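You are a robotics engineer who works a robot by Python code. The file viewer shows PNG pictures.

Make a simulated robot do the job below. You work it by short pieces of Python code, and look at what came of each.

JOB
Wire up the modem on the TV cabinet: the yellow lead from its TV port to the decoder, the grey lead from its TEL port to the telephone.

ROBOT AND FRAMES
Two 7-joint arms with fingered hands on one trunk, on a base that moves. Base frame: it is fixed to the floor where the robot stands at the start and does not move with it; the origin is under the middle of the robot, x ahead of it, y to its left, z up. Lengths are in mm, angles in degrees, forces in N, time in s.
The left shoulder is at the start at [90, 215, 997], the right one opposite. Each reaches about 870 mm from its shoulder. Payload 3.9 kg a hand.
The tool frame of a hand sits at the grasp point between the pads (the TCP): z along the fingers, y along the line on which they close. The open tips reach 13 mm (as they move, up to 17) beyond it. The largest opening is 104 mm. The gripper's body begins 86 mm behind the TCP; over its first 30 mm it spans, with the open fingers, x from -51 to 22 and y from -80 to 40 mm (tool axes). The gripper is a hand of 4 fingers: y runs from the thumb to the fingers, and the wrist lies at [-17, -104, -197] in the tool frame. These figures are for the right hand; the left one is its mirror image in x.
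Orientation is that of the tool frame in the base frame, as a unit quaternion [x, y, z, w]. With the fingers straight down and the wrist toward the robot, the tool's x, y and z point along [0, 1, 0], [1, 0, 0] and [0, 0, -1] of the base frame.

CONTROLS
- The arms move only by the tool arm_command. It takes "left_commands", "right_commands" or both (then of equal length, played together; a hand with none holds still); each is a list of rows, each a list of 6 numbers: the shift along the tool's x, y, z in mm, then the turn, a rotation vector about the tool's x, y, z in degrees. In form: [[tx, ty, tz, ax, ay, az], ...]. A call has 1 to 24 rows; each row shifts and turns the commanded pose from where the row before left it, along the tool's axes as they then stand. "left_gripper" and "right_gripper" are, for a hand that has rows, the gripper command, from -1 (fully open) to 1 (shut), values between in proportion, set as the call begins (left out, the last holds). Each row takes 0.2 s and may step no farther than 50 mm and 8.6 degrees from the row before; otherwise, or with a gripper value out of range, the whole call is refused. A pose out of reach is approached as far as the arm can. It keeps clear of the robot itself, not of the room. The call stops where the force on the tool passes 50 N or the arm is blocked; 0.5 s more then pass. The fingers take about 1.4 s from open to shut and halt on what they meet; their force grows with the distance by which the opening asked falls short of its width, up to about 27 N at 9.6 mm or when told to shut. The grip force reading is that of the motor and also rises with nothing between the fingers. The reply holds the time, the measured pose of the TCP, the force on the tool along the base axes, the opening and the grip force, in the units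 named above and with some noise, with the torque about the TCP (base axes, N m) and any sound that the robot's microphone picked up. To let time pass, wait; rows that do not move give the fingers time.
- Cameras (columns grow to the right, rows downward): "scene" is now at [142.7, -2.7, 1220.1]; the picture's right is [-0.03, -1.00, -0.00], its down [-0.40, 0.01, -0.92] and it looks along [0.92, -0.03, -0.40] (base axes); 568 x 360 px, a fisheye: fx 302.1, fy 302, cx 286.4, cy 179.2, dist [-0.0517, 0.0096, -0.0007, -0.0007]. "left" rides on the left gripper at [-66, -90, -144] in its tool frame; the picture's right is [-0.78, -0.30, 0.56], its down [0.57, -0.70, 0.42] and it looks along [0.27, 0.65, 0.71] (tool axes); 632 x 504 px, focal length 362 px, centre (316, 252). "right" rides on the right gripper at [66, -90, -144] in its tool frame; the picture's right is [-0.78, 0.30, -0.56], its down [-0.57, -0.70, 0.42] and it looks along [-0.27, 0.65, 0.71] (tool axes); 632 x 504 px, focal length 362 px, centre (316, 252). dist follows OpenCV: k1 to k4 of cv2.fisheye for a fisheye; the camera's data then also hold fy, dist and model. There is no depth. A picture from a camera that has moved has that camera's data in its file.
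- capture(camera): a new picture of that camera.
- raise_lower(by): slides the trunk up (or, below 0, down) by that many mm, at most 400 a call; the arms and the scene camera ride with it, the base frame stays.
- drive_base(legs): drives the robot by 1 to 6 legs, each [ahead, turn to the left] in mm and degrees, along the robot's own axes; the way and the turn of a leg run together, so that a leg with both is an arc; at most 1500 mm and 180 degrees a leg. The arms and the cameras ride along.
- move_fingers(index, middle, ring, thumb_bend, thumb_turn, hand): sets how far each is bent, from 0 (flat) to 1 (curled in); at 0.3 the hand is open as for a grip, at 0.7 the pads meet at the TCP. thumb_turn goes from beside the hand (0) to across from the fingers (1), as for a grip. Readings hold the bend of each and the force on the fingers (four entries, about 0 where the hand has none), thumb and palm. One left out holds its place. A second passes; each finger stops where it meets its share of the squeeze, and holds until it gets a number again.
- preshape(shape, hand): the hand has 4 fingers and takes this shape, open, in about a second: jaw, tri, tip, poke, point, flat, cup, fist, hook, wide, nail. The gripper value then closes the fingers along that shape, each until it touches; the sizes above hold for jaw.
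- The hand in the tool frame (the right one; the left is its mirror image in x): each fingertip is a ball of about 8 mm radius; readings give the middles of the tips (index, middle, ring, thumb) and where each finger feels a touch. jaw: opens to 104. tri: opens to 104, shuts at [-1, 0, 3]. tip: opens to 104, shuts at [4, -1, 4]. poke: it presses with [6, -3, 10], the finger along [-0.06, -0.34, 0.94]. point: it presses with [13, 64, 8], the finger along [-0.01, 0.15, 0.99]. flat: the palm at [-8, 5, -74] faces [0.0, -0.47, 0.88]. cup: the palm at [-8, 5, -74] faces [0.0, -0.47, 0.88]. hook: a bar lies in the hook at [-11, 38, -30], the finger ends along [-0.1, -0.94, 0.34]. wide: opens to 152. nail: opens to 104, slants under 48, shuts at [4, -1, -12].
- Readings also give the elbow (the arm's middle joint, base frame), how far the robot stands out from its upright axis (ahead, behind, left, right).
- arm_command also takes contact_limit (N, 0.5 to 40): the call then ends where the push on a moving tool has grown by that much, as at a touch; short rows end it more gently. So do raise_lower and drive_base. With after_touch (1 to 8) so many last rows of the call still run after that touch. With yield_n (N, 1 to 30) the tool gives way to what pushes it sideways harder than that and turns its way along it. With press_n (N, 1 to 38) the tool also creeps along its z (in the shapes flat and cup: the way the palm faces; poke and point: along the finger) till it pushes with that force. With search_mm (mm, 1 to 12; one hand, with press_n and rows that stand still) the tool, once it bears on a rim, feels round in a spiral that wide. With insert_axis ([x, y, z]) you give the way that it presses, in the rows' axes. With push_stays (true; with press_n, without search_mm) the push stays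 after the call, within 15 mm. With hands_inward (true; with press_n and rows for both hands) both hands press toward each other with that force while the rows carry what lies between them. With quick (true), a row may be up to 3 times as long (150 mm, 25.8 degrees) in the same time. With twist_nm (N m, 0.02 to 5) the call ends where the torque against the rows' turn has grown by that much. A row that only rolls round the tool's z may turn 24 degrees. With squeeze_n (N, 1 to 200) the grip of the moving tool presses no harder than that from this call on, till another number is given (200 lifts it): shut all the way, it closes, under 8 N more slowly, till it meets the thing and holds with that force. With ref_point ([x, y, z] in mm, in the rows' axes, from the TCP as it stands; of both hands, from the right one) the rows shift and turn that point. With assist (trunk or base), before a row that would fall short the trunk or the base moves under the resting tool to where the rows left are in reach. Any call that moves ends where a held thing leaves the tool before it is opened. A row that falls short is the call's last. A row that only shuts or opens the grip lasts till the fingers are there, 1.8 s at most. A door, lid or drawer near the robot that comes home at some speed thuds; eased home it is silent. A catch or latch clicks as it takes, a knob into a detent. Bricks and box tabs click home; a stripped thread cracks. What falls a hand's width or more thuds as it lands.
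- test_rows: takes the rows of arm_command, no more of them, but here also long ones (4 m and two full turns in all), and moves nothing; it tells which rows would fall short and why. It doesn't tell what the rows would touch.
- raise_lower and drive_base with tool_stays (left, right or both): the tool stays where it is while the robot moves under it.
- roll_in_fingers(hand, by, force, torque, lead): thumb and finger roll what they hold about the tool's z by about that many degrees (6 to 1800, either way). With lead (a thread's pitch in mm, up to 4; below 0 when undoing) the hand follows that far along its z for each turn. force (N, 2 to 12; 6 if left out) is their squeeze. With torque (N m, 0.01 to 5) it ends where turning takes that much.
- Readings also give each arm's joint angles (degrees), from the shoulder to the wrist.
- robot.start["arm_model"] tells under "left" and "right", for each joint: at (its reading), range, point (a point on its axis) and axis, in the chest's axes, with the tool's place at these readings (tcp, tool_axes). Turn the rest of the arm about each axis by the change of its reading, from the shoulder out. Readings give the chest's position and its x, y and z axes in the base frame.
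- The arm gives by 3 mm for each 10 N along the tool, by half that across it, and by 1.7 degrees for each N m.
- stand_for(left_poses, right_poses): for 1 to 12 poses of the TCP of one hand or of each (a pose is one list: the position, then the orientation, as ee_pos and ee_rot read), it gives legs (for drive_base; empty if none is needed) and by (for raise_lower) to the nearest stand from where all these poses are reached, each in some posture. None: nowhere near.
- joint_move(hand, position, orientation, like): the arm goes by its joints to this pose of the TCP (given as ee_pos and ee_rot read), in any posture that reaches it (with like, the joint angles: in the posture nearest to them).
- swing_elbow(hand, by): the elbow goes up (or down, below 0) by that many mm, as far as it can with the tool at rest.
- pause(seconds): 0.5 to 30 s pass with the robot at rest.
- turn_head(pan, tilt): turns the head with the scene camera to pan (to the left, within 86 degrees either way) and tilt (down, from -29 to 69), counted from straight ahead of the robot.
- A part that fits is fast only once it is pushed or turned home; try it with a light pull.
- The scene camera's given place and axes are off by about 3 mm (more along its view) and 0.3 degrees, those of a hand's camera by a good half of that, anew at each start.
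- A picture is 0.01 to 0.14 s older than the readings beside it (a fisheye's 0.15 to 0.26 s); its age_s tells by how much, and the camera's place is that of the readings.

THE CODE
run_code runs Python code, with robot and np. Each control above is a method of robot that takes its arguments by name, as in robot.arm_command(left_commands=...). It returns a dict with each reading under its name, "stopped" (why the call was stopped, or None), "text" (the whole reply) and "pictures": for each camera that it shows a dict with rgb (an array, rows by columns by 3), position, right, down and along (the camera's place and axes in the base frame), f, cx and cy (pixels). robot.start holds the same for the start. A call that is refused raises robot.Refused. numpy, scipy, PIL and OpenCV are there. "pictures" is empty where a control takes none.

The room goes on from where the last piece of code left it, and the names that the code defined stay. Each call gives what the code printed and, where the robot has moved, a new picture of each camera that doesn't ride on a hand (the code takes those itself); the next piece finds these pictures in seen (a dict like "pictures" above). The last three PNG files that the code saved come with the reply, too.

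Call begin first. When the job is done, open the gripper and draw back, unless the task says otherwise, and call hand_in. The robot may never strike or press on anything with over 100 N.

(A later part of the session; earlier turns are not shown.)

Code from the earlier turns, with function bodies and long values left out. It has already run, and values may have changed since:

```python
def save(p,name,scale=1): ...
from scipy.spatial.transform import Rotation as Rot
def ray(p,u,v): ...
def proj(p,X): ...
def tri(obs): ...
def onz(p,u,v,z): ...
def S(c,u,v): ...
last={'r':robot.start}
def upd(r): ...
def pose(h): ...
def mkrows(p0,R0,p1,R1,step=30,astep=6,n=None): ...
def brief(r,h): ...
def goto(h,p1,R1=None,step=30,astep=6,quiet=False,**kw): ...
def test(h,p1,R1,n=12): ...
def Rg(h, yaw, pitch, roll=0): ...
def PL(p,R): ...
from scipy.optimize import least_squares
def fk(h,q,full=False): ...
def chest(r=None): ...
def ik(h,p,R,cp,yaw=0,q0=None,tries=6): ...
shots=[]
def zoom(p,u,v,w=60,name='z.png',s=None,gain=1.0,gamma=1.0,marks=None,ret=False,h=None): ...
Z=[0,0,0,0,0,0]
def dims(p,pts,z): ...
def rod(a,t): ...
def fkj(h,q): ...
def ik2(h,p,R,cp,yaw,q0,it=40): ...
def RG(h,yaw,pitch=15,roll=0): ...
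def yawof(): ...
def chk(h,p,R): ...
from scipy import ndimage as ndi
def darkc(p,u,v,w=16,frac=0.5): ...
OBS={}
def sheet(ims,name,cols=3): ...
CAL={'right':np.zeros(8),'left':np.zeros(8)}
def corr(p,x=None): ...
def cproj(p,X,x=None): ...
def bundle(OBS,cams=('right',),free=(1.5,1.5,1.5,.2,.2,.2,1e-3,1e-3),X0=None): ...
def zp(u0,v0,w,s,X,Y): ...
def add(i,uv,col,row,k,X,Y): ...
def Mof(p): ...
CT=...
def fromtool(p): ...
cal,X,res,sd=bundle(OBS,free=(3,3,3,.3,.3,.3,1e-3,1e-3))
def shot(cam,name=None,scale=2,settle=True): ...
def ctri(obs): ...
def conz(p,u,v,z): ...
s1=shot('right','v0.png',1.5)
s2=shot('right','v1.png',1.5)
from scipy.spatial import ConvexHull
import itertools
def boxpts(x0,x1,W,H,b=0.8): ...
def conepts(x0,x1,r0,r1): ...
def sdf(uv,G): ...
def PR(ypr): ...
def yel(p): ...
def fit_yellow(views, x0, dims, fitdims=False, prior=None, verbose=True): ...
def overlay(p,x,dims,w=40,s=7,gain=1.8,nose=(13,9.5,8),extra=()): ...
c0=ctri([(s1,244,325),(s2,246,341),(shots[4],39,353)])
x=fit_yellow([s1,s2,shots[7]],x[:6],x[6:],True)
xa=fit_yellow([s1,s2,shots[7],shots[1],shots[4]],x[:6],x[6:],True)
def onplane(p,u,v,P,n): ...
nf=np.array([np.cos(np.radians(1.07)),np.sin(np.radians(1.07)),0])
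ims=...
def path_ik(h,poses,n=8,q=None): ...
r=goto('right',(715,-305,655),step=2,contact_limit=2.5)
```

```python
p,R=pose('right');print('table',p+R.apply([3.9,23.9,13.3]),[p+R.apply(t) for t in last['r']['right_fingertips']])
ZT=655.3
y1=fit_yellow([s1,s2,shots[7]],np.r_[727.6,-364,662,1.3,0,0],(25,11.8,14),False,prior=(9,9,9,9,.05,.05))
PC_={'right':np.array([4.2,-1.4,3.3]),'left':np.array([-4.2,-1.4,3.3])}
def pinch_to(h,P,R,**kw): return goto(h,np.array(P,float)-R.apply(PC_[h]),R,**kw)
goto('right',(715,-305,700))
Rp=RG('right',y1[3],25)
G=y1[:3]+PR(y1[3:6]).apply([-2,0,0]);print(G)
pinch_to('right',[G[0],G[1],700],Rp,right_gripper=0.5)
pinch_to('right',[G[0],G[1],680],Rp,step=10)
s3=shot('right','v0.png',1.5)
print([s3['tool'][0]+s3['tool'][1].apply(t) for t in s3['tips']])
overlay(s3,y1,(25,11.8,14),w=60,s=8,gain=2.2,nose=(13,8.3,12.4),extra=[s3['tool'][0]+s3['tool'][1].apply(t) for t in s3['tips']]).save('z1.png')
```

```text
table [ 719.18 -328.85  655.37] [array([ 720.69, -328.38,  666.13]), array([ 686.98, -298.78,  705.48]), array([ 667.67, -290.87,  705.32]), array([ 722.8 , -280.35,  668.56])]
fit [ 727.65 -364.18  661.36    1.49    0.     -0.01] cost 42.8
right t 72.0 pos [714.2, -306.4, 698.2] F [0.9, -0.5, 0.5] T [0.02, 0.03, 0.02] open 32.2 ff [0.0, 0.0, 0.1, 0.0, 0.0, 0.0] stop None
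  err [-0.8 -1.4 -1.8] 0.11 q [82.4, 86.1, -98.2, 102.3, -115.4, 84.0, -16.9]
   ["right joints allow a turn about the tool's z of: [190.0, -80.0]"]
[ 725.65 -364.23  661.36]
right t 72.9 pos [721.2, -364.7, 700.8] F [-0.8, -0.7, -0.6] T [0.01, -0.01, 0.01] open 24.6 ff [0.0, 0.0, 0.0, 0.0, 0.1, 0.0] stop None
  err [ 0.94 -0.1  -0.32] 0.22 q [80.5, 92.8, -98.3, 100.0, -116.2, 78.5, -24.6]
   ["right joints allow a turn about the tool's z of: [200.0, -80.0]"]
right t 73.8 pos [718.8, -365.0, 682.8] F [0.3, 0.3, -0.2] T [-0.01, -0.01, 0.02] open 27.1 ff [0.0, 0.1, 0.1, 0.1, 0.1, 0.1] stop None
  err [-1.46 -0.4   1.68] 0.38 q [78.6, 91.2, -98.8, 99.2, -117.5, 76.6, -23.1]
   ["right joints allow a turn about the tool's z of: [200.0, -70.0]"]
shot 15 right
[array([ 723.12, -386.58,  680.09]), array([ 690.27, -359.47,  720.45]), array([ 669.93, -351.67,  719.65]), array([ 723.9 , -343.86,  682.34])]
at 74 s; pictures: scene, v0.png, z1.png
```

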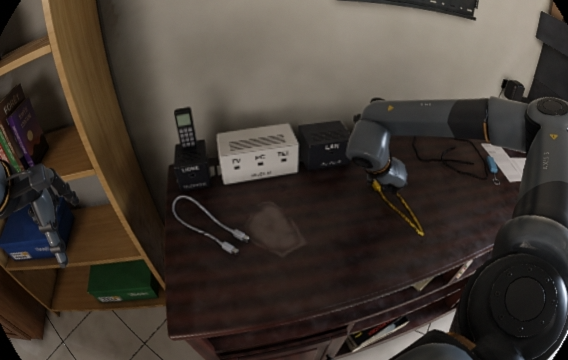

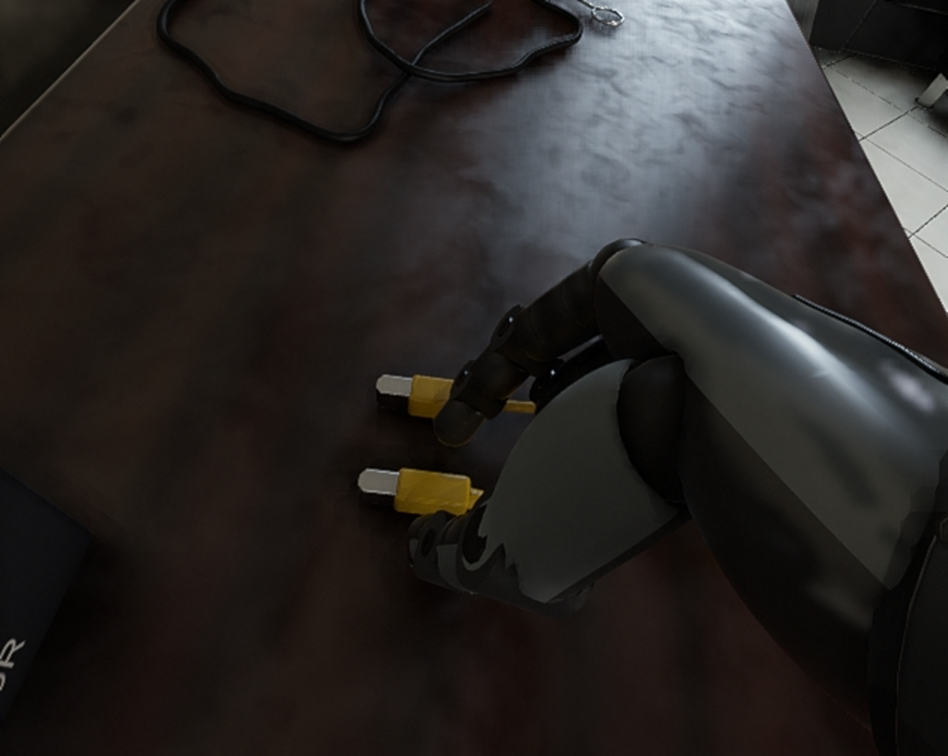

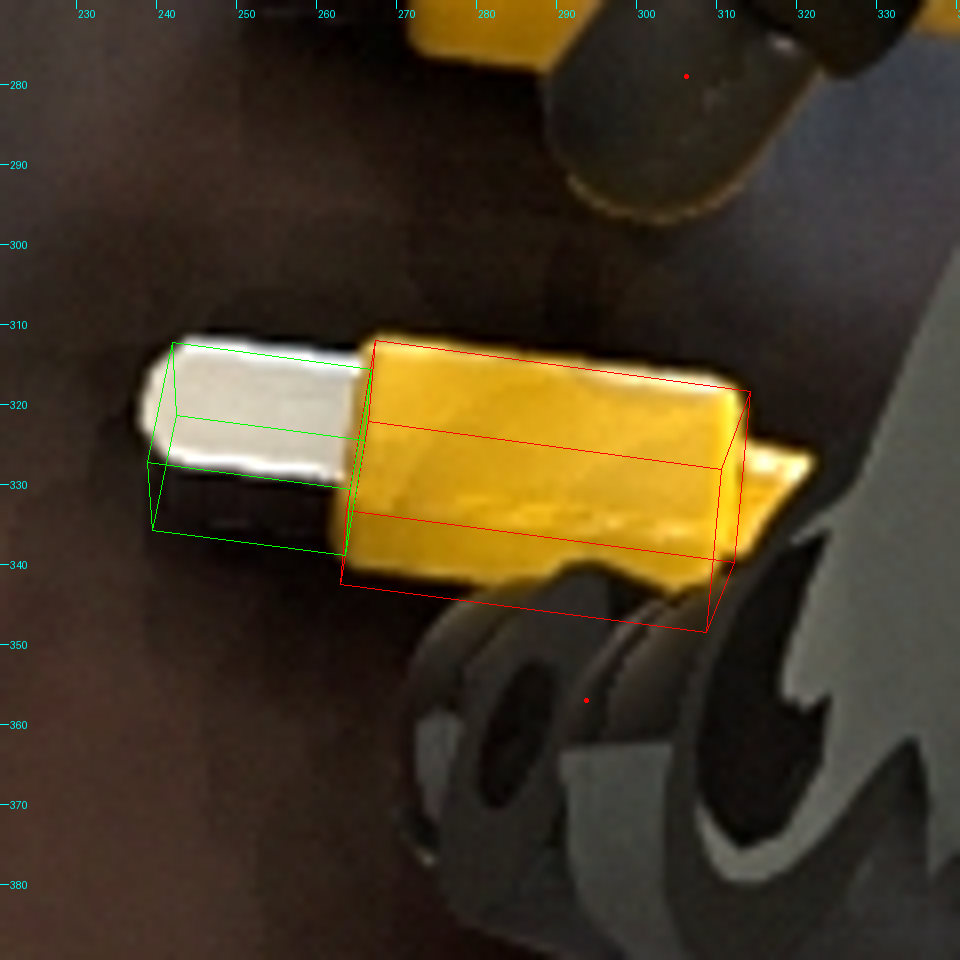

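```python
def tips(h):
    p,R=pose(h);return np.array([p+R.apply(t) for t in last['r'][h+'_fingertips']])
def fine(h,p1,R1,n=2,tol=0.4,**kw):
    for k in range(n):
        p,R=pose(h)
        if np.linalg.norm(p-p1)<tol and np.degrees((R.inv()*R1).magnitude())<0.25: break
        goto(h,p1,R1,step=8,quiet=True,**kw)
    p,R=pose(h);print('fine err',p-p1,round(np.degrees((R.inv()*R1).magnitude()),2),last['r']['stopped'])
Rp=RG('right',y1[3],25,-3)
fine('right',np.array([G[0],G[1],674])-Rp.apply(PC_['right']),Rp)
print(tips('right')[[0,3]])
p,_=pose('right')
r=goto('right',p+[0,0,-12],step=1.5,contact_limit=2.0);print(r.get('right_touch'));print(tips('right')[[0,3]])
s4=shot('right')
overlay(s4,y1,(25,11.8,14),w=60,s=8,gain=2.2,nose=(13,8.3,12.4),extra=list(tips('right'))).save('z1.png')
```

```text
fine err [ 0.05 -0.46  0.07] 0.22 None
[[ 724.79 -386.82  673.5 ]
 [ 725.81 -344.05  673.52]]
right t 77.3 pos [721.4, -364.6, 666.7] F [0.7, 0.5, 0.5] T [0.04, 0.0, 0.01] open 27.2 ff [0.0, 0.0, 0.1, 0.0, 0.6, 0.0] stop stopped in row 7 (right hand): the force on the tool changed by as much as was asked; the commanded pose now lies on the row's line, as far along as the tool got
  err [1.1 0.4 3.5] 0.0 q [77.4, 87.9, -99.5, 97.7, -120.1, 78.0, -20.6]
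   ["right joints allow a turn about the tool's z of: [200.0, -60.0]", "stopped in row 7 (right hand): the force on the tool changed by as much as was asked; the commanded pose now lies on the row's line, as far along as the tool got"]
[None, None, None, [-6.4, -24.2, 11.9]]
[[ 725.89 -386.42  665.  ]
 [ 726.91 -343.65  665.02]]
shot 16 right
at 78 s; pictures: scene, z1.png
```

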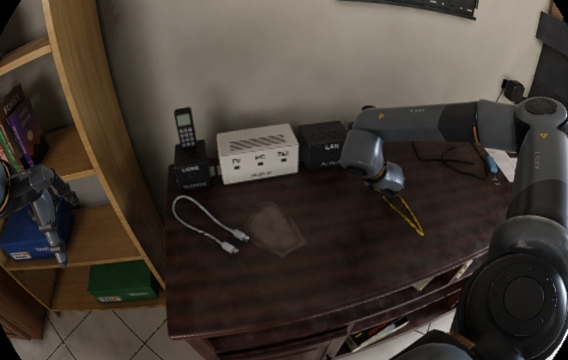

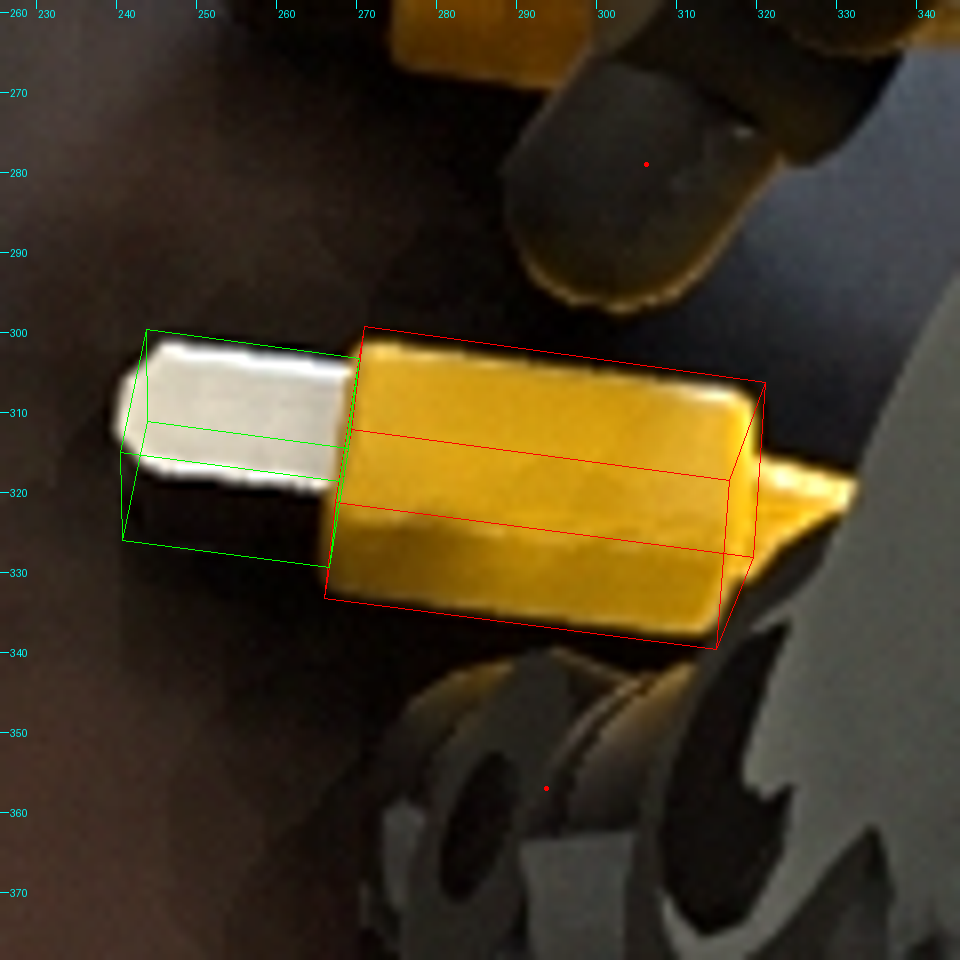

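```python
r=upd(robot.arm_command(right_commands=[Z]*8,right_gripper=1,squeeze_n=12));brief(r,'right');print(r.get('right_touch'),r['right_fingertips'],r['right_grip_force']);print(tips('right')[[0,3]])
s5=shot('right')
overlay(s5,y1,(25,11.8,14),w=60,s=8,gain=2.2,nose=(13,8.3,12.4),extra=list(tips('right'))).save('z1.png')
r=last['r'];brief(r,'right');print(r.get('right_touch'),r['right_fingertips'],r['right_grip_force'])
```

```text
right t 80.7 pos [719.4, -365.0, 667.6] F [-0.2, -0.1, 1.5] T [0.03, -0.01, -0.02] open 7.6 ff [6.3, 0.1, 0.0, 0.1, 8.1, 0.0] stop None
[[5.9, 6.1, 3.1], None, None, [0.1, -7.3, 5.2]] [[7.7, 11.6, 4.2], [-10.4, -2.0, -56.7], [-30.8, -4.4, -63.4], [-0.6, -10.8, 3.0]] 4.6
[[ 725.44 -378.16  666.28]
 [ 722.47 -354.45  665.3 ]]
shot 17 right
right t 81.2 pos [719.3, -365.0, 667.5] F [-1.2, -0.1, 3.1] T [0.05, 0.01, 0.0] open 9.3 ff [5.1, 0.0, 0.0, 0.0, 6.8, 0.0] stop None
[[5.5, 6.6, 4.4], None, None, [-0.4, -7.0, 5.2]] [[7.7, 11.6, 4.2], [-10.4, -2.0, -56.7], [-30.8, -4.4, -63.4], [-0.3, -11.7, 2.4]] 5.4
at 81 s; pictures: scene, z1.png
```

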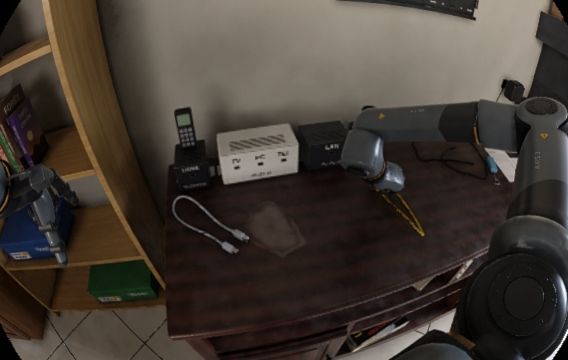

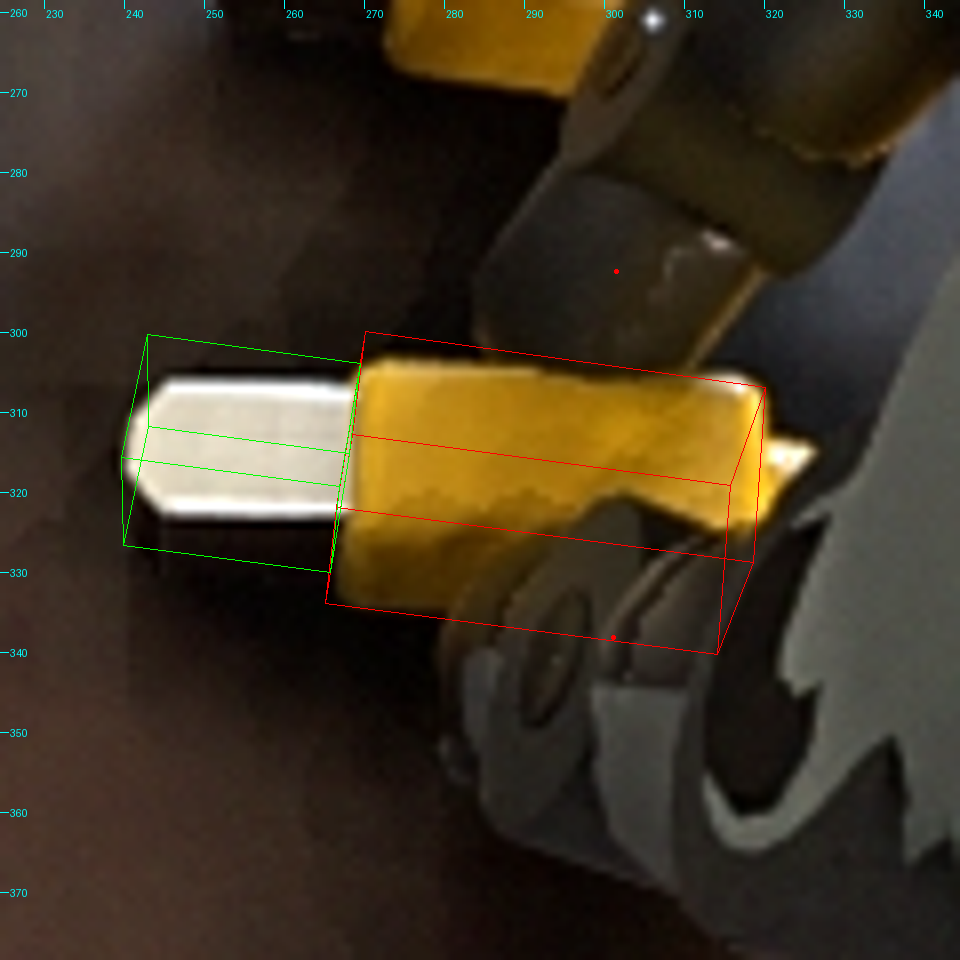

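```python
r=upd(robot.arm_command(right_commands=[Z]*6,right_gripper=1,squeeze_n=22));brief(r,'right');print(r.get('right_touch'),r['right_fingertips'],r['right_grip_force'])
s6=shot('right')
p,_=pose('right')
r=goto('right',p+[0,0,25],step=6);print(r.get('right_touch'),r['right_fingertips'],r['right_grip_force'])
s7=shot('right')
sheet([zoom(s,285,315,55,s=5,gain=2.2,ret=True) for s in (s5,s6,s7)],'z1.png')
```

```text
right t 82.5 pos [719.6, -364.7, 667.4] F [-0.3, 0.1, 1.5] T [0.04, -0.02, -0.02] open 9.8 ff [9.3, 0.0, 0.1, 0.1, 10.7, 0.0] stop None
[[5.5, 5.9, 2.8], None, None, [0.7, -8.1, 4.2]] [[8.3, 9.7, 4.0], [-10.4, -2.0, -56.7], [-30.6, -4.1, -63.7], [-0.7, -11.3, 1.6]] 9.9
shot 18 right
right t 84.4 pos [720.4, -363.3, 692.2] F [0.1, -0.4, 0.0] T [0.02, 0.01, 0.01] open 9.8 ff [9.3, 0.1, 0.0, 0.1, 9.3, 0.0] stop None
  err [ 0.8  1.5 -0.2] 0.0 q [79.3, 90.4, -98.1, 99.6, -119.0, 80.4, -22.7]
   ["right joints allow a turn about the tool's z of: [200.0, -70.0]"]
[[6.5, 6.4, 2.4], None, None, [1.6, -5.9, 3.2]] [[8.3, 9.7, 4.0], [-10.4, -2.0, -56.7], [-30.6, -4.1, -63.7], [-0.7, -11.3, 1.6]] 9.9
shot 19 right
at 85 s; pictures: scene, z1.png
```

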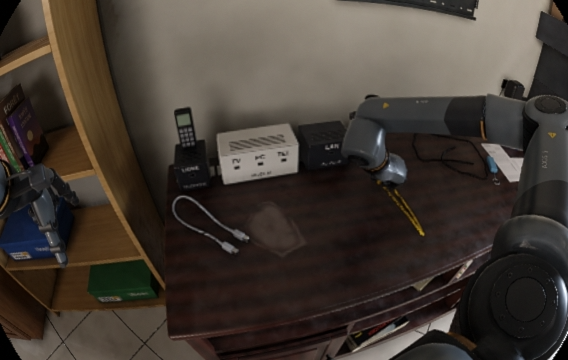

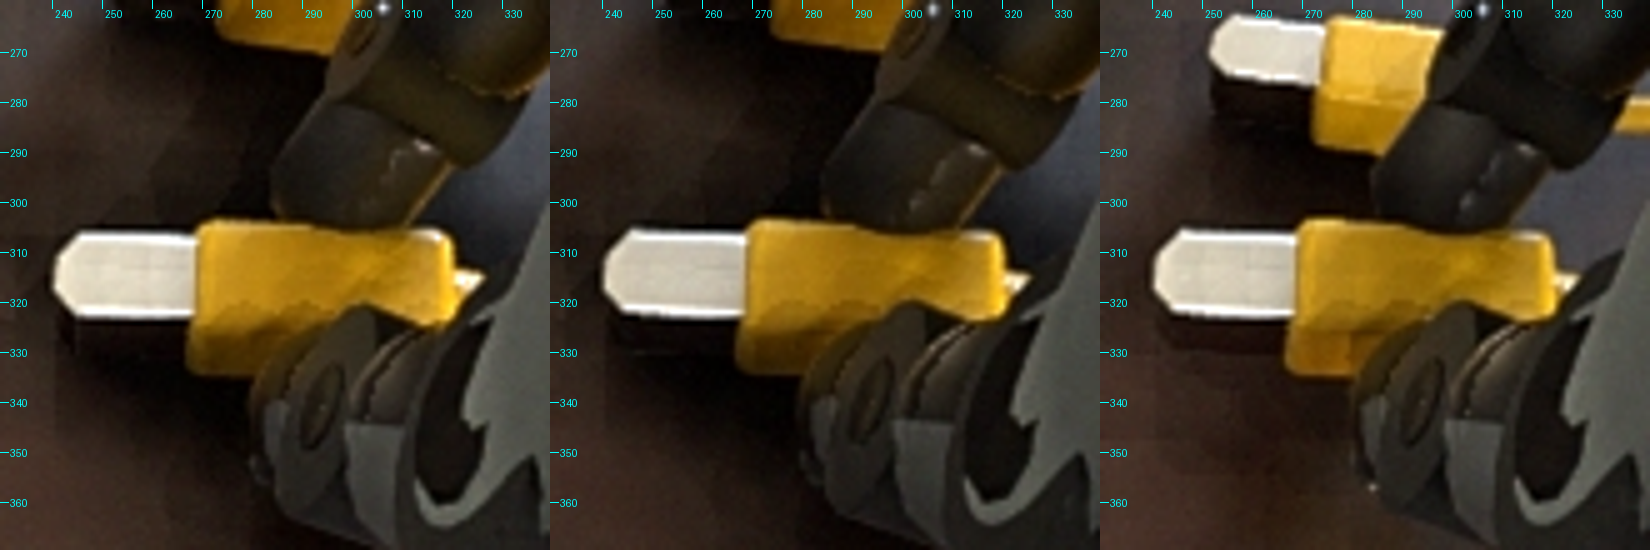

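```python
DIM=(25,11.8,14);NOSE=(13.6,8.3,12.4)
zt=ZT+7+6.2
A_=[conz(s6,u,v,zt) for u,v in [(239.7,314),(246,305.3),(268,306),(245.5,321.6),(267.5,322.8)]];print(A_)
print([conz(s6,u,v,ZT+14) for u,v in [(268.6,313.5),(319.5,315)]])
ax=(A_[1]+A_[3])/2-(A_[2]+A_[4])/2;print('yaw',np.degrees(np.arctan2(ax[1],ax[0])))
f0=conz(s6,268.3,314,ZT+14);yw=6.5
xg=np.r_[f0[:2]-12.5*np.array([np.cos(np.radians(yw)),np.sin(np.radians(yw))]),ZT+7,yw,0,0];print(xg)
overlay(s6,xg,DIM,w=50,s=9,gain=2.2,nose=NOSE).save('z1.png')
def toolrel(s,x):
    tp,tR=s['tool'];return tR.inv().apply(x[:3]-tp),tR.inv()*PR(x[3:6])
def plugx(h,rel,tool=None):
    tp,tR=tool or pose(h);return np.r_[tp+tR.apply(rel[0]),(tR*rel[1]).as_euler('ZYX',degrees=True)]
def toolfor(rel,P,Rp):
    R=Rp*rel[1].inv();return np.array(P,float)-R.apply(rel[0]),R
rel=toolrel(s6,xg);print(rel[0])
```

```text
[array([ 753.37, -359.5 ,  668.5 ]), array([ 751.44, -364.51,  668.5 ]), array([ 741.04, -366.  ,  668.5 ]), array([ 749.91, -356.15,  668.5 ]), array([ 739.75, -357.27,  668.5 ])]
[array([ 740.05, -361.71,  669.3 ]), array([ 715.67, -365.18,  669.3 ])]
yaw 7.24290042474064
[ 727.72 -362.84  662.3     6.5     0.      0.  ]
[ 4.59 -3.35  7.97]
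at 85 s; pictures: z1.png
```

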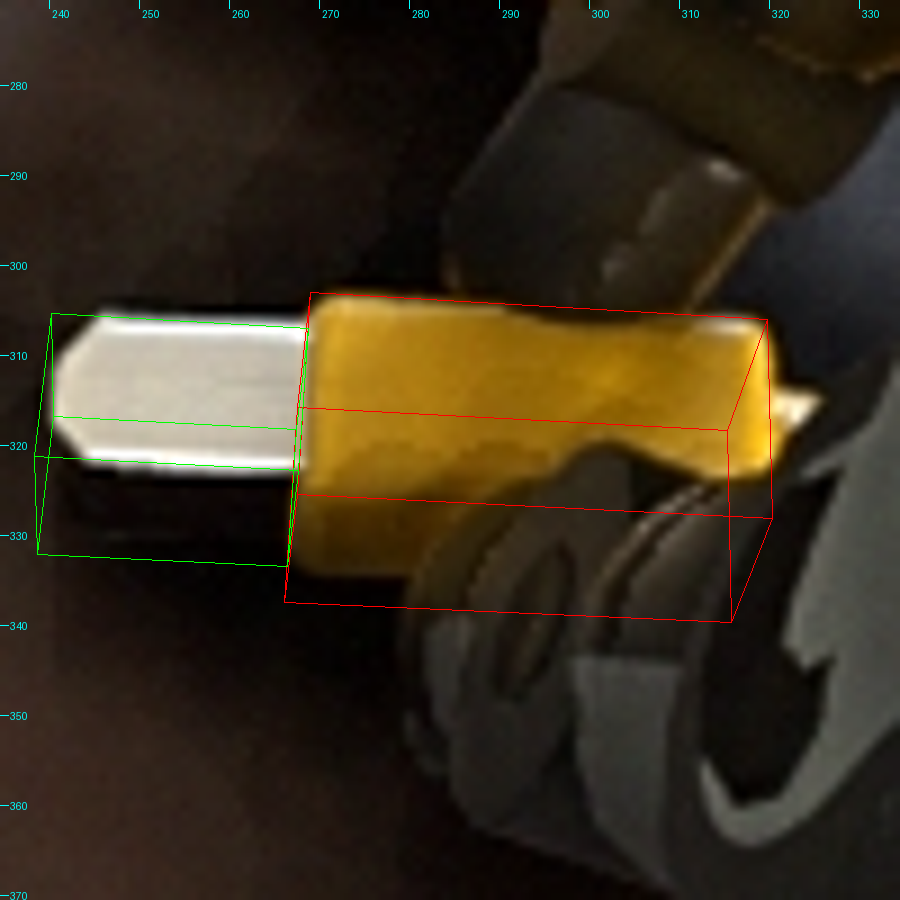

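```python
def plug_to(h,P,ypr,**kw):
    p,R=toolfor(rel,P,PR(ypr));return goto(h,p,R,**kw)
for P,ypr in [((715,-330,725),(4,0,30)),((705,-270,730),(2,0,60)),((700,-200,730),(1,0,90))]:
    t=test('right',*toolfor(rel,P,PR(ypr)))
    if 'every row is in reach' not in t: print(t);break
    r=plug_to('right',P,ypr,step=15,astep=5)
    if r['stopped']: break
s8=shot('right','v0.png',1.5);sc=shot('scene','scene.png',2)
overlay(s8,plugx('right',rel),DIM,w=50,s=9,gain=2.2,nose=NOSE).save('z1.png')
```

```text
right t 86.8 pos [708.1, -335.2, 728.1] F [0.0, 0.0, -0.3] T [0.01, -0.01, 0.0] open 11.0 ff [9.4, 0.0, 0.1, 0.1, 9.2, 0.0] stop None
  err [ 1.13 -1.19 -0.8 ] 0.49 q [76.9, 103.4, -93.4, 98.2, -88.4, 66.3, -39.9]
   ["right joints allow a turn about the tool's z of: [230.0, -220.0]"]
right t 88.7 pos [695.3, -276.2, 734.0] F [0.0, -0.4, -0.7] T [0.03, -0.01, 0.01] open 11.0 ff [9.2, 0.0, 0.1, 0.0, 9.1, 0.0] stop None
  err [-1.58 -0.98  2.34] 0.26 q [68.6, 106.6, -95.4, 97.2, -51.0, 52.9, -60.8]
   ["right joints allow a turn about the tool's z of: [260.0, -60.0]"]
right t 90.4 pos [693.5, -204.2, 726.8] F [-0.2, -0.3, -0.3] T [-0.03, 0.0, 0.01] open 8.5 ff [9.6, 0.0, 0.0, 0.0, 9.4, 0.1] stop None
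  err [ 1.7   1.04 -2.17] 0.24 q [56.6, 101.2, -96.6, 99.5, -8.9, 47.1, -90.4]
   ["right joints allow a turn about the tool's z of: [300.0, -30.0]"]
shot 20 right
shot 21 scene
at 91 s; pictures: scene, v0.png, scene.png, z1.png
```

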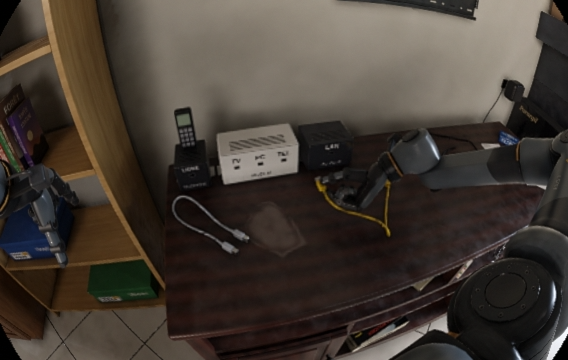

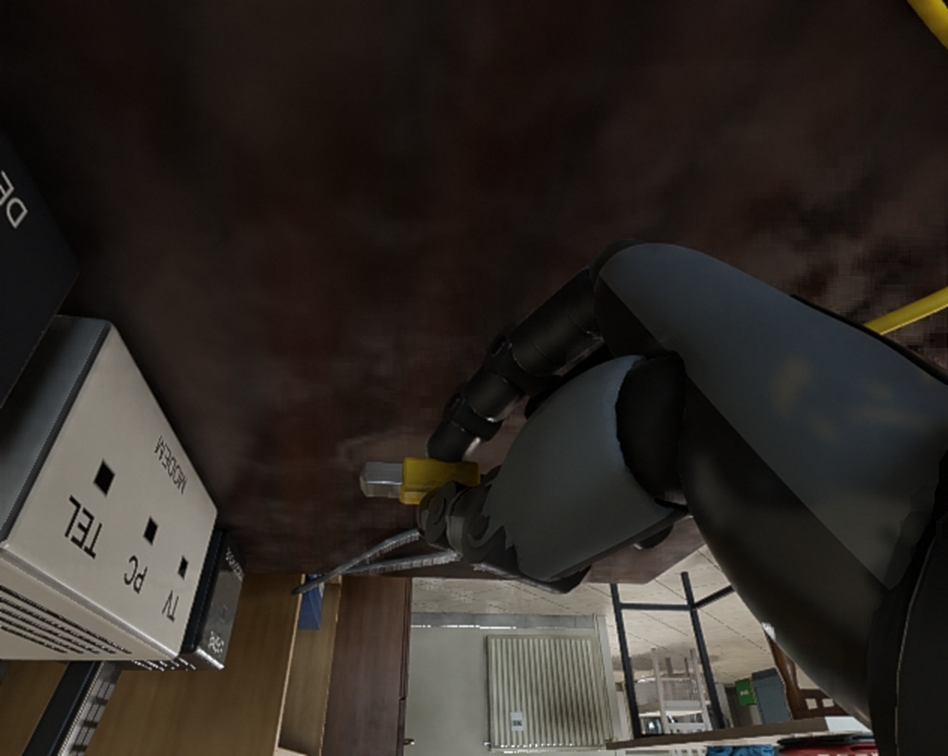

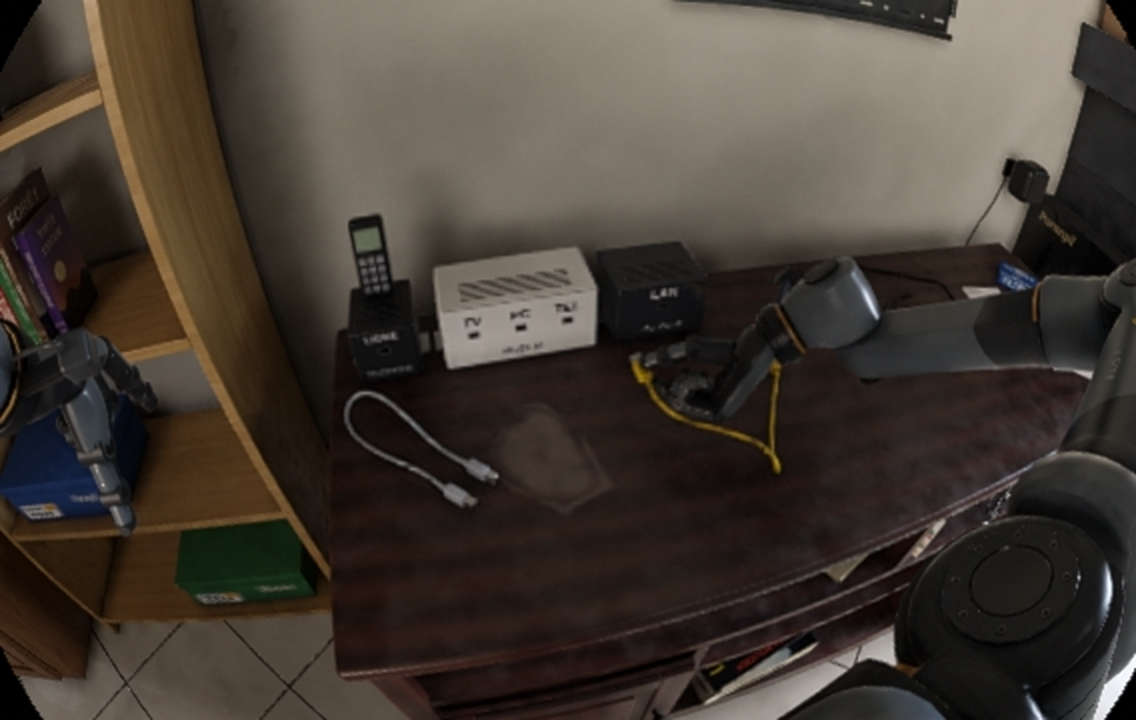

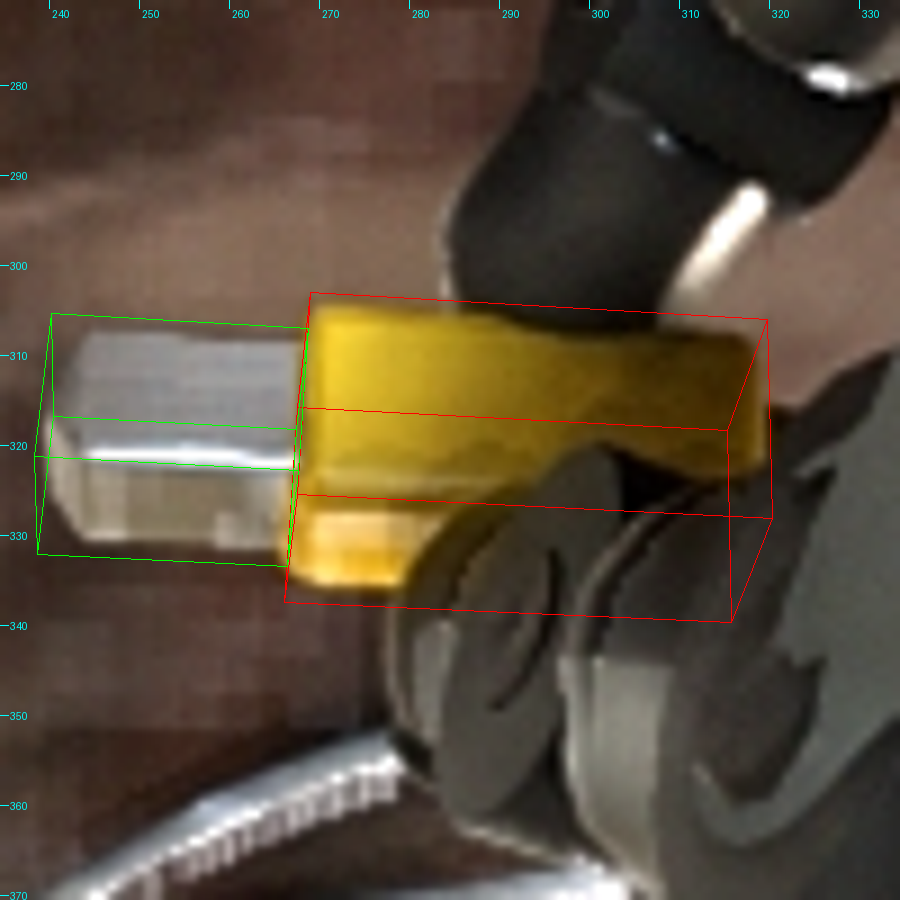

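```python
ims=[]
for P,ypr in [((710,-130,722),(1,0,90)),((730,-70,715),(1,0,90)),((750,-23,708),(1,0,90))]:
    r=plug_to('right',P,ypr,step=12,astep=5)
    sc=shot('scene');ims.append(zoom(sc,320,200,110,s=3,h=70,gain=1.4,ret=True))
    if r['stopped']: break
sheet(ims,'z2.png',2)
s8=shot('right','v0.png',1.5)
overlay(s8,plugx('right',rel),DIM,w=70,s=7,gain=1.8,nose=NOSE,extra=[X['TV']]).save('z1.png')
```

```text
right t 92.5 pos [699.8, -134.7, 720.0] F [-0.1, 0.0, -0.4] T [-0.02, 0.0, -0.04] open 8.5 ff [9.6, 0.0, 0.0, 0.0, 9.4, 0.1] stop None
  err [-2.    0.54 -0.97] 0.2 q [62.9, 95.1, -100.3, 103.5, -10.5, 37.6, -85.5]
   ["right joints allow a turn about the tool's z of: [360.0, -30.0]"]
shot 22 scene
right t 94.1 pos [723.3, -75.1, 714.3] F [0.3, 0.1, -0.2] T [0.0, 0.01, 0.02] open 8.5 ff [9.6, 0.0, 0.1, 0.0, 9.3, 0.0] stop None
  err [1.5  0.14 0.33] 0.2 q [65.5, 86.0, -99.6, 100.1, -13.0, 32.7, -78.8]
   ["right joints allow a turn about the tool's z of: [360.0, -250.0]"]
shot 23 scene
right t 95.6 pos [740.8, -29.8, 705.6] F [-0.1, 0.7, -0.8] T [0.01, 0.01, -0.01] open 8.5 ff [9.5, 0.0, 0.1, 0.0, 9.4, 0.0] stop None
  err [-1.   -1.56 -1.37] 0.2 q [68.9, 77.6, -101.5, 95.8, -12.2, 29.4, -75.7]
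   ["right joints allow a turn about the tool's z of: [280.0, -230.0]"]
shot 24 scene
shot 25 right
at 96 s; pictures: scene, z2.png, v0.png, z1.png
```

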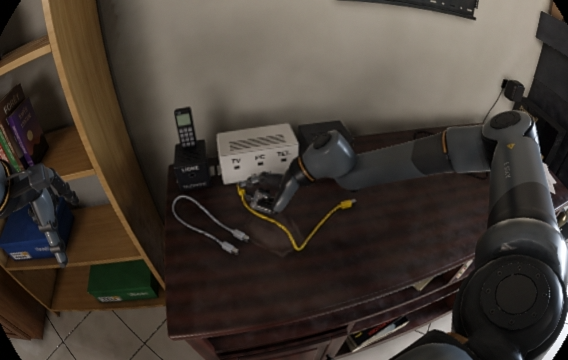

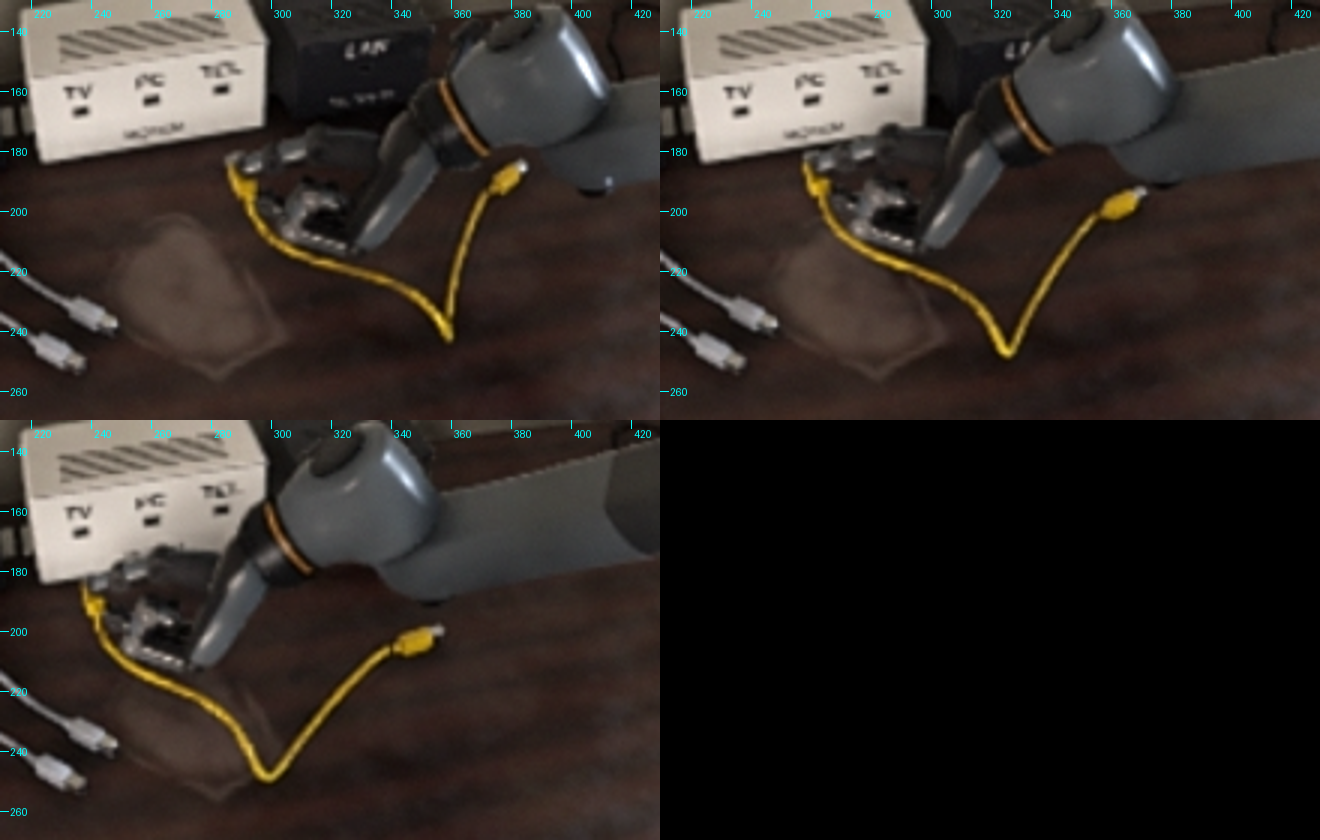

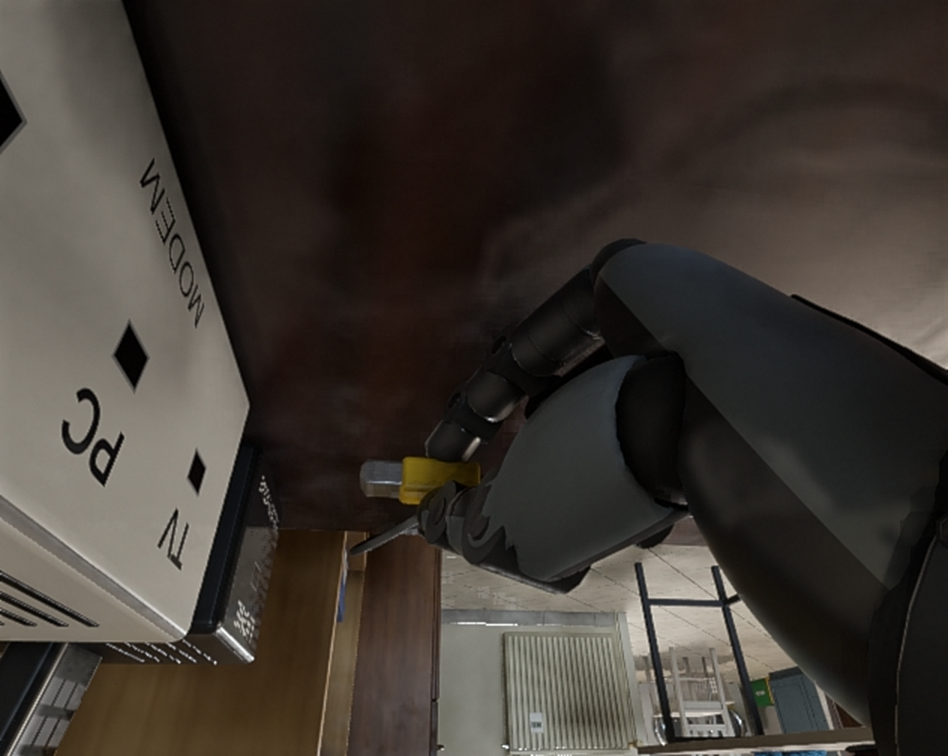

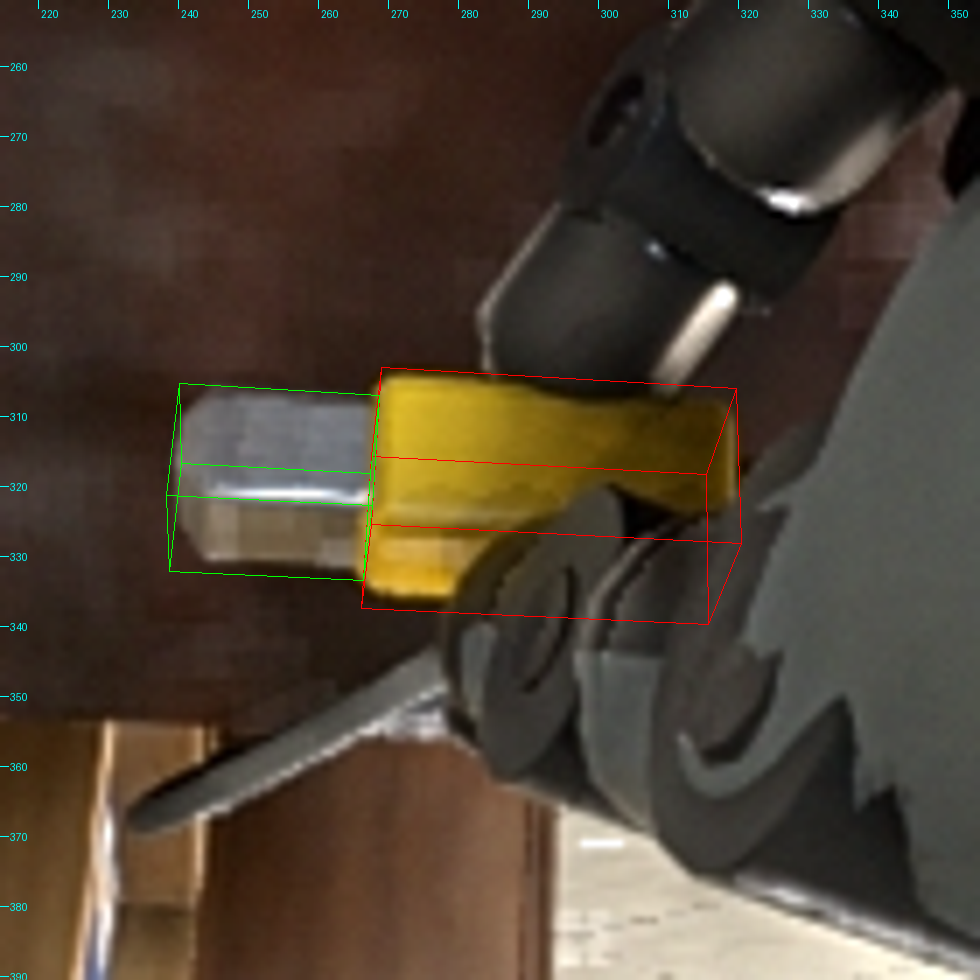

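```python
def handpts(h):
    s=1 if h=='right' else -1
    P=[(x*s,y,z) for x in (-51,29) for y in (-55,45) for z in (-10,-86)]+[(-17*s,-104,-197),(66*s,-90,-144),(0,-80,-120)]
    rad=[0]*8+[60,30,50]
    return np.array(P,float),np.array(rad,float)
def camtool(h,C,T,pix,roll):
    d=np.array(T,float)-C;d/=np.linalg.norm(d)
    c=np.array([(pix[0]-316)/362.1,(pix[1]-252)/362.1,1]);c/=np.linalg.norm(c)
    rt=np.cross(d,[0,0,1.]);rt/=np.linalg.norm(rt);M=Rot.from_matrix(np.c_[rt,np.cross(d,rt),d])
    ax=np.cross(c,[0,0,1.]);Ra=Rot.from_rotvec(ax/np.linalg.norm(ax)*np.arccos(c[2]))
    Rc=M*Rot.from_euler('z',roll,degrees=True)*Ra
    R=Rc*CT[h][1].inv();return np.array(C,float)-R.apply(CT[h][0]),R
def viewsearch(h,Cs,T,avoid,pixs,top=5,zmin=715,xmax=790):
    out=[];HP,rad=handpts(h)
    for C in Cs:
      for pix in pixs:
        for roll in range(-180,180,20):
            p,R=camtool(h,np.array(C,float),T,pix,roll);W=p+R.apply(HP)
            if (W[:,2]-rad).min()<zmin or (W[:,0]+rad).max()>xmax: continue
            dm=min((np.linalg.norm(W-a_,axis=1)-rad-r_).min() for a_,r_ in avoid)
            if dm<25: continue
            e,q,m,pt=ik2(h,p,R,chest()[0],yawof(),last['r'][h+'_joint angles'],it=25)
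            if e<1: out.append((m,C,pix,roll,p,R,q,dm,pt))
    out.sort(key=lambda o:-o[0])
    for o in out[:top]: print(round(o[0]),o[1],o[2],o[3],o[4].round(),o[6].round(),round(o[7]),'elbow',o[8][3].round(),'wrist',o[8][5].round())
    return out
print('cam',s8['position'],'TV px',cproj(s8,X['TV']),darkc(s8,*cproj(s8,X['TV']),w=20),'PC',cproj(s8,X['PC']),darkc(s8,*cproj(s8,X['PC']),w=30))
av=[(np.array([x,y,z]),30) for x in (720,760,800) for y,z in ((-25,705),(-70,720),(-120,750))]
o=viewsearch('left',[(660,120,830),(700,150,830),(620,100,800),(640,60,880)],(795,-21,705),av,[(480,150),(520,250),(400,90)],top=10)
```

```text
cam [ 769.47 -192.96  781.39] TV px [128.78 312.47] (array([130.74, 314.62]), np.float64(178.140625)) PC [ 83.46 231.76] (array([ 86.99, 237.  ]), np.float64(509.09375))
59 (700, 150, 830) (480, 150) -180 [723. -30. 816.] [ 61.  39. -68.  85. -52.  29. -22.] 27 elbow [376. 398. 887.] wrist [618. 154. 885.]
59 (700, 150, 830) (400, 90) -180 [758. -22. 839.] [ 60.  37. -69.  85. -50.  13. -25.] 44 elbow [376. 392. 878.] wrist [612. 143. 875.]
57 (700, 150, 830) (400, 90) -160 [724. -31. 825.] [ 53.  37. -65.  87. -47.  20. -52.] 38 elbow [357. 395. 849.] wrist [603. 155. 851.]
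52 (660, 120, 830) (400, 90) -160 [729. -49. 824.] [ 78.  40. -93.  92. -58. -12. -15.] 27 elbow [403. 384. 956.] wrist [565. 101. 851.]
19 (640, 60, 880) (400, 90) -160 [755. -75. 838.] [  78.   27.  -69.   90. -145.   44.   75.] 33 elbow [430. 325. 947.] wrist [561.   9. 912.]
13 (640, 60, 880) (480, 150) 160 [778. -53. 843.] [ 141.    7. -131.   83. -151.    8. -159.] 39 elbow [ 366.  137. 1181.] wrist [600.  16. 959.]
9 (640, 60, 880) (400, 90) -180 [781. -51. 851.] [ 146.   -3. -135.   86. -154.   20. -163.] 47 elbow [ 347.   88. 1171.] wrist [580.   1. 932.]
1 (640, 60, 880) (480, 150) -180 [752. -75. 830.] [ 140.    8. -127.   89. -163.   10. -168.] 27 elbow [ 367.  142. 1182.] wrist [581.  12. 943.]
at 96 s; pictures: none, as the robot has not moved
```

```python
for i in (20,25):
    for k in ('TV','PC','TEL'):
        uv=cproj(shots[i],X[k])
        if uv[0]>30: OBS[i,k]=darkc(shots[i],*(uv+[2,3]),w=28)[0];print(i,k,uv,OBS[i,k])
cal,X,res,sd=bundle(OBS,free=(3,3,3,.3,.3,.3,1e-3,1e-3));CAL.update(cal);print(cal,X,'rms',np.sqrt(np.mean(np.array(list(res.values()))**2)))
print({k:v for k,v in res.items() if np.abs(v).max()>0.6})
upd(robot.preshape(shape='fist',hand='left'))
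pL,RL=camtool('left',np.array([680,170,845.]),(795,-21,705),(400,100),-160)
print(pL,chk('left',pL,RL))
path_ik('left',[((600,130,900),RL),(pL,RL)])
print(test('left',(600,130,900),RL))
```

```text
20 TV [124.64 376.92] [117.27 389.15]
20 PC [103.19 351.11] [ 99.99 353.58]
20 TEL [ 72.09 314.69] [ 69.01 318.34]
25 TV [128.78 312.47] [130.73 314.61]
25 PC [ 83.46 231.76] [ 86.99 237.01]
{'right': array([-2.13,  5.48, -1.15,  0.56,  0.55,  0.32,  0.  , -0.  ])} {'LAN': array([ 830.49, -271.43,  709.12]), 'PC': array([828.74, -81.55, 706.81]), 'TEL': array([ 829.97, -142.15,  706.83]), 'TV': array([827.6 , -21.33, 706.74]), 'vL0': array([876.18, -10.55, 750.94]), 'vL4': array([844.87, -10.92, 750.1 ]), 'vR0': array([ 877.09, -148.83,  753.04]), 'vR4': array([ 846.32, -150.32,  751.72])} rms 1.3763998314419619
{(9, 'TEL'): array([ 0.67, -0.24]), (12, 'PC'): array([-0.64,  0.28]), (12, 'TEL'): array([-1.09,  0.01]), (11, 'LAN'): array([0.27, 0.8 ]), (11, 'vL0'): array([ 0.79, -0.63]), (9, 'vL0'): array([-0.77, -0.1 ]), (20, 'TV'): array([ 5.04, -9.01]), (20, 'PC'): array([1.17, 1.32]), (20, 'TEL'): array([ 1.43, -0.07]), (25, 'TV'): array([-0.8 ,  1.12])}
[710.95  -9.35 836.84] (np.float64(0.0), array([ 53.88,  43.04, -65.35,  93.17, -50.61,  17.27, -45.77]), 51)
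[600 130 900] err 0.0 margin 20 [ 37.  80. -52. 124. -26.  22. -63.] elbow [197. 519. 941.] wrist [472. 311. 929.]
[710.95  -9.35 836.84] err 0.0 margin 24 [ 54.  43. -65.  93. -50.  17. -46.] elbow [346. 420. 866.] wrist [583. 171. 866.]
every row is in reach
left fingertips at the last pose, as now bent (base frame): [[574.0, 176.0, 883.0], [561.0, 165.0, 892.0], [543.0, 159.0, 899.0], [607.0, 147.0, 868.0]]
at 98 s; pictures: scene
```

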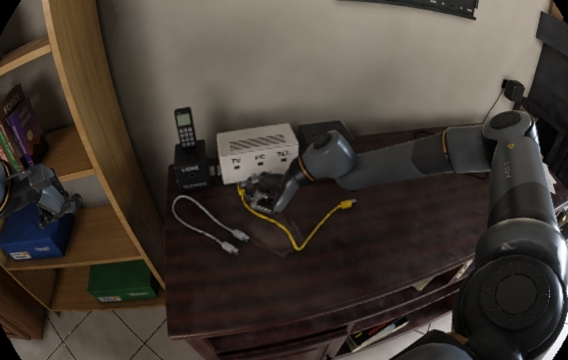

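```python
OBS[20,'TV']=darkc(shots[20],121.3,377.3,w=10)[0];print(OBS[20,'TV'])
cal,X,res,sd=bundle(OBS,free=(3,3,3,.3,.3,.3,1e-3,1e-3));CAL.update(cal);print(cal,X,'rms',np.sqrt(np.mean(np.array(list(res.values()))**2)))
print({k:v for k,v in res.items() if np.abs(v).max()>0.6})
goto('left',(600,130,900),RL)
l1=shot('left','v1.png',1.5)
goto('left',pL,RL)
l2=shot('left','v2.png',1.5)
```

```text
[121.55 377.93]
{'right': array([-1.8 ,  4.43, -1.37,  0.31,  0.52,  0.27,  0.  , -0.  ])} {'LAN': array([ 830.53, -271.52,  708.62]), 'PC': array([828.71, -81.73, 706.47]), 'TEL': array([ 829.76, -142.07,  706.8 ]), 'TV': array([827.8 , -21.43, 706.1 ]), 'vL0': array([876.71, -10.82, 750.39]), 'vL4': array([845.15, -11.11, 749.76]), 'vR0': array([ 877.1 , -149.01,  752.63]), 'vR4': array([ 846.27, -150.44,  751.43])} rms 0.5006402920022806
{(9, 'TEL'): array([ 0.42, -0.71]), (10, 'TV'): array([0.04, 0.67]), (12, 'TEL'): array([-0.99, -0.22]), (11, 'vL0'): array([ 1.09, -0.47]), (20, 'TV'): array([0.91, 0.53]), (20, 'PC'): array([1.48, 0.17]), (20, 'TEL'): array([ 2.03, -0.26]), (25, 'TV'): array([-1.03,  0.09])}
left t 104.3 pos [600.6, 131.2, 900.0] F [-0.8, -0.4, 0.5] T [0.01, 0.01, -0.03] open 0.0 ff [0.0, 0.1, 0.1, 0.0, 0.1, 0.0] stop None
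  err [0.6 1.2 0. ] 0.28 q [44.8, 84.4, -61.8, 126.9, -11.5, 18.7, -75.6]
   ["left joints allow a turn about the tool's z of: [240.0, -270.0]"]
shot 26 left
left t 106.7 pos [709.3, -10.3, 837.4] F [-0.6, -0.3, -1.4] T [0.01, -0.01, -0.02] open 0.0 ff [0.0, 0.0, 0.0, 0.0, 0.0, 0.0] stop None
  err [-1.65 -0.95  0.56] 0.23 q [61.4, 47.1, -77.6, 98.7, -18.3, 8.6, -72.0]
   ["left joints allow a turn about the tool's z of: [210.0, -280.0]"]
shot 27 left
at 107 s; pictures: scene, v1.png, v2.png
```

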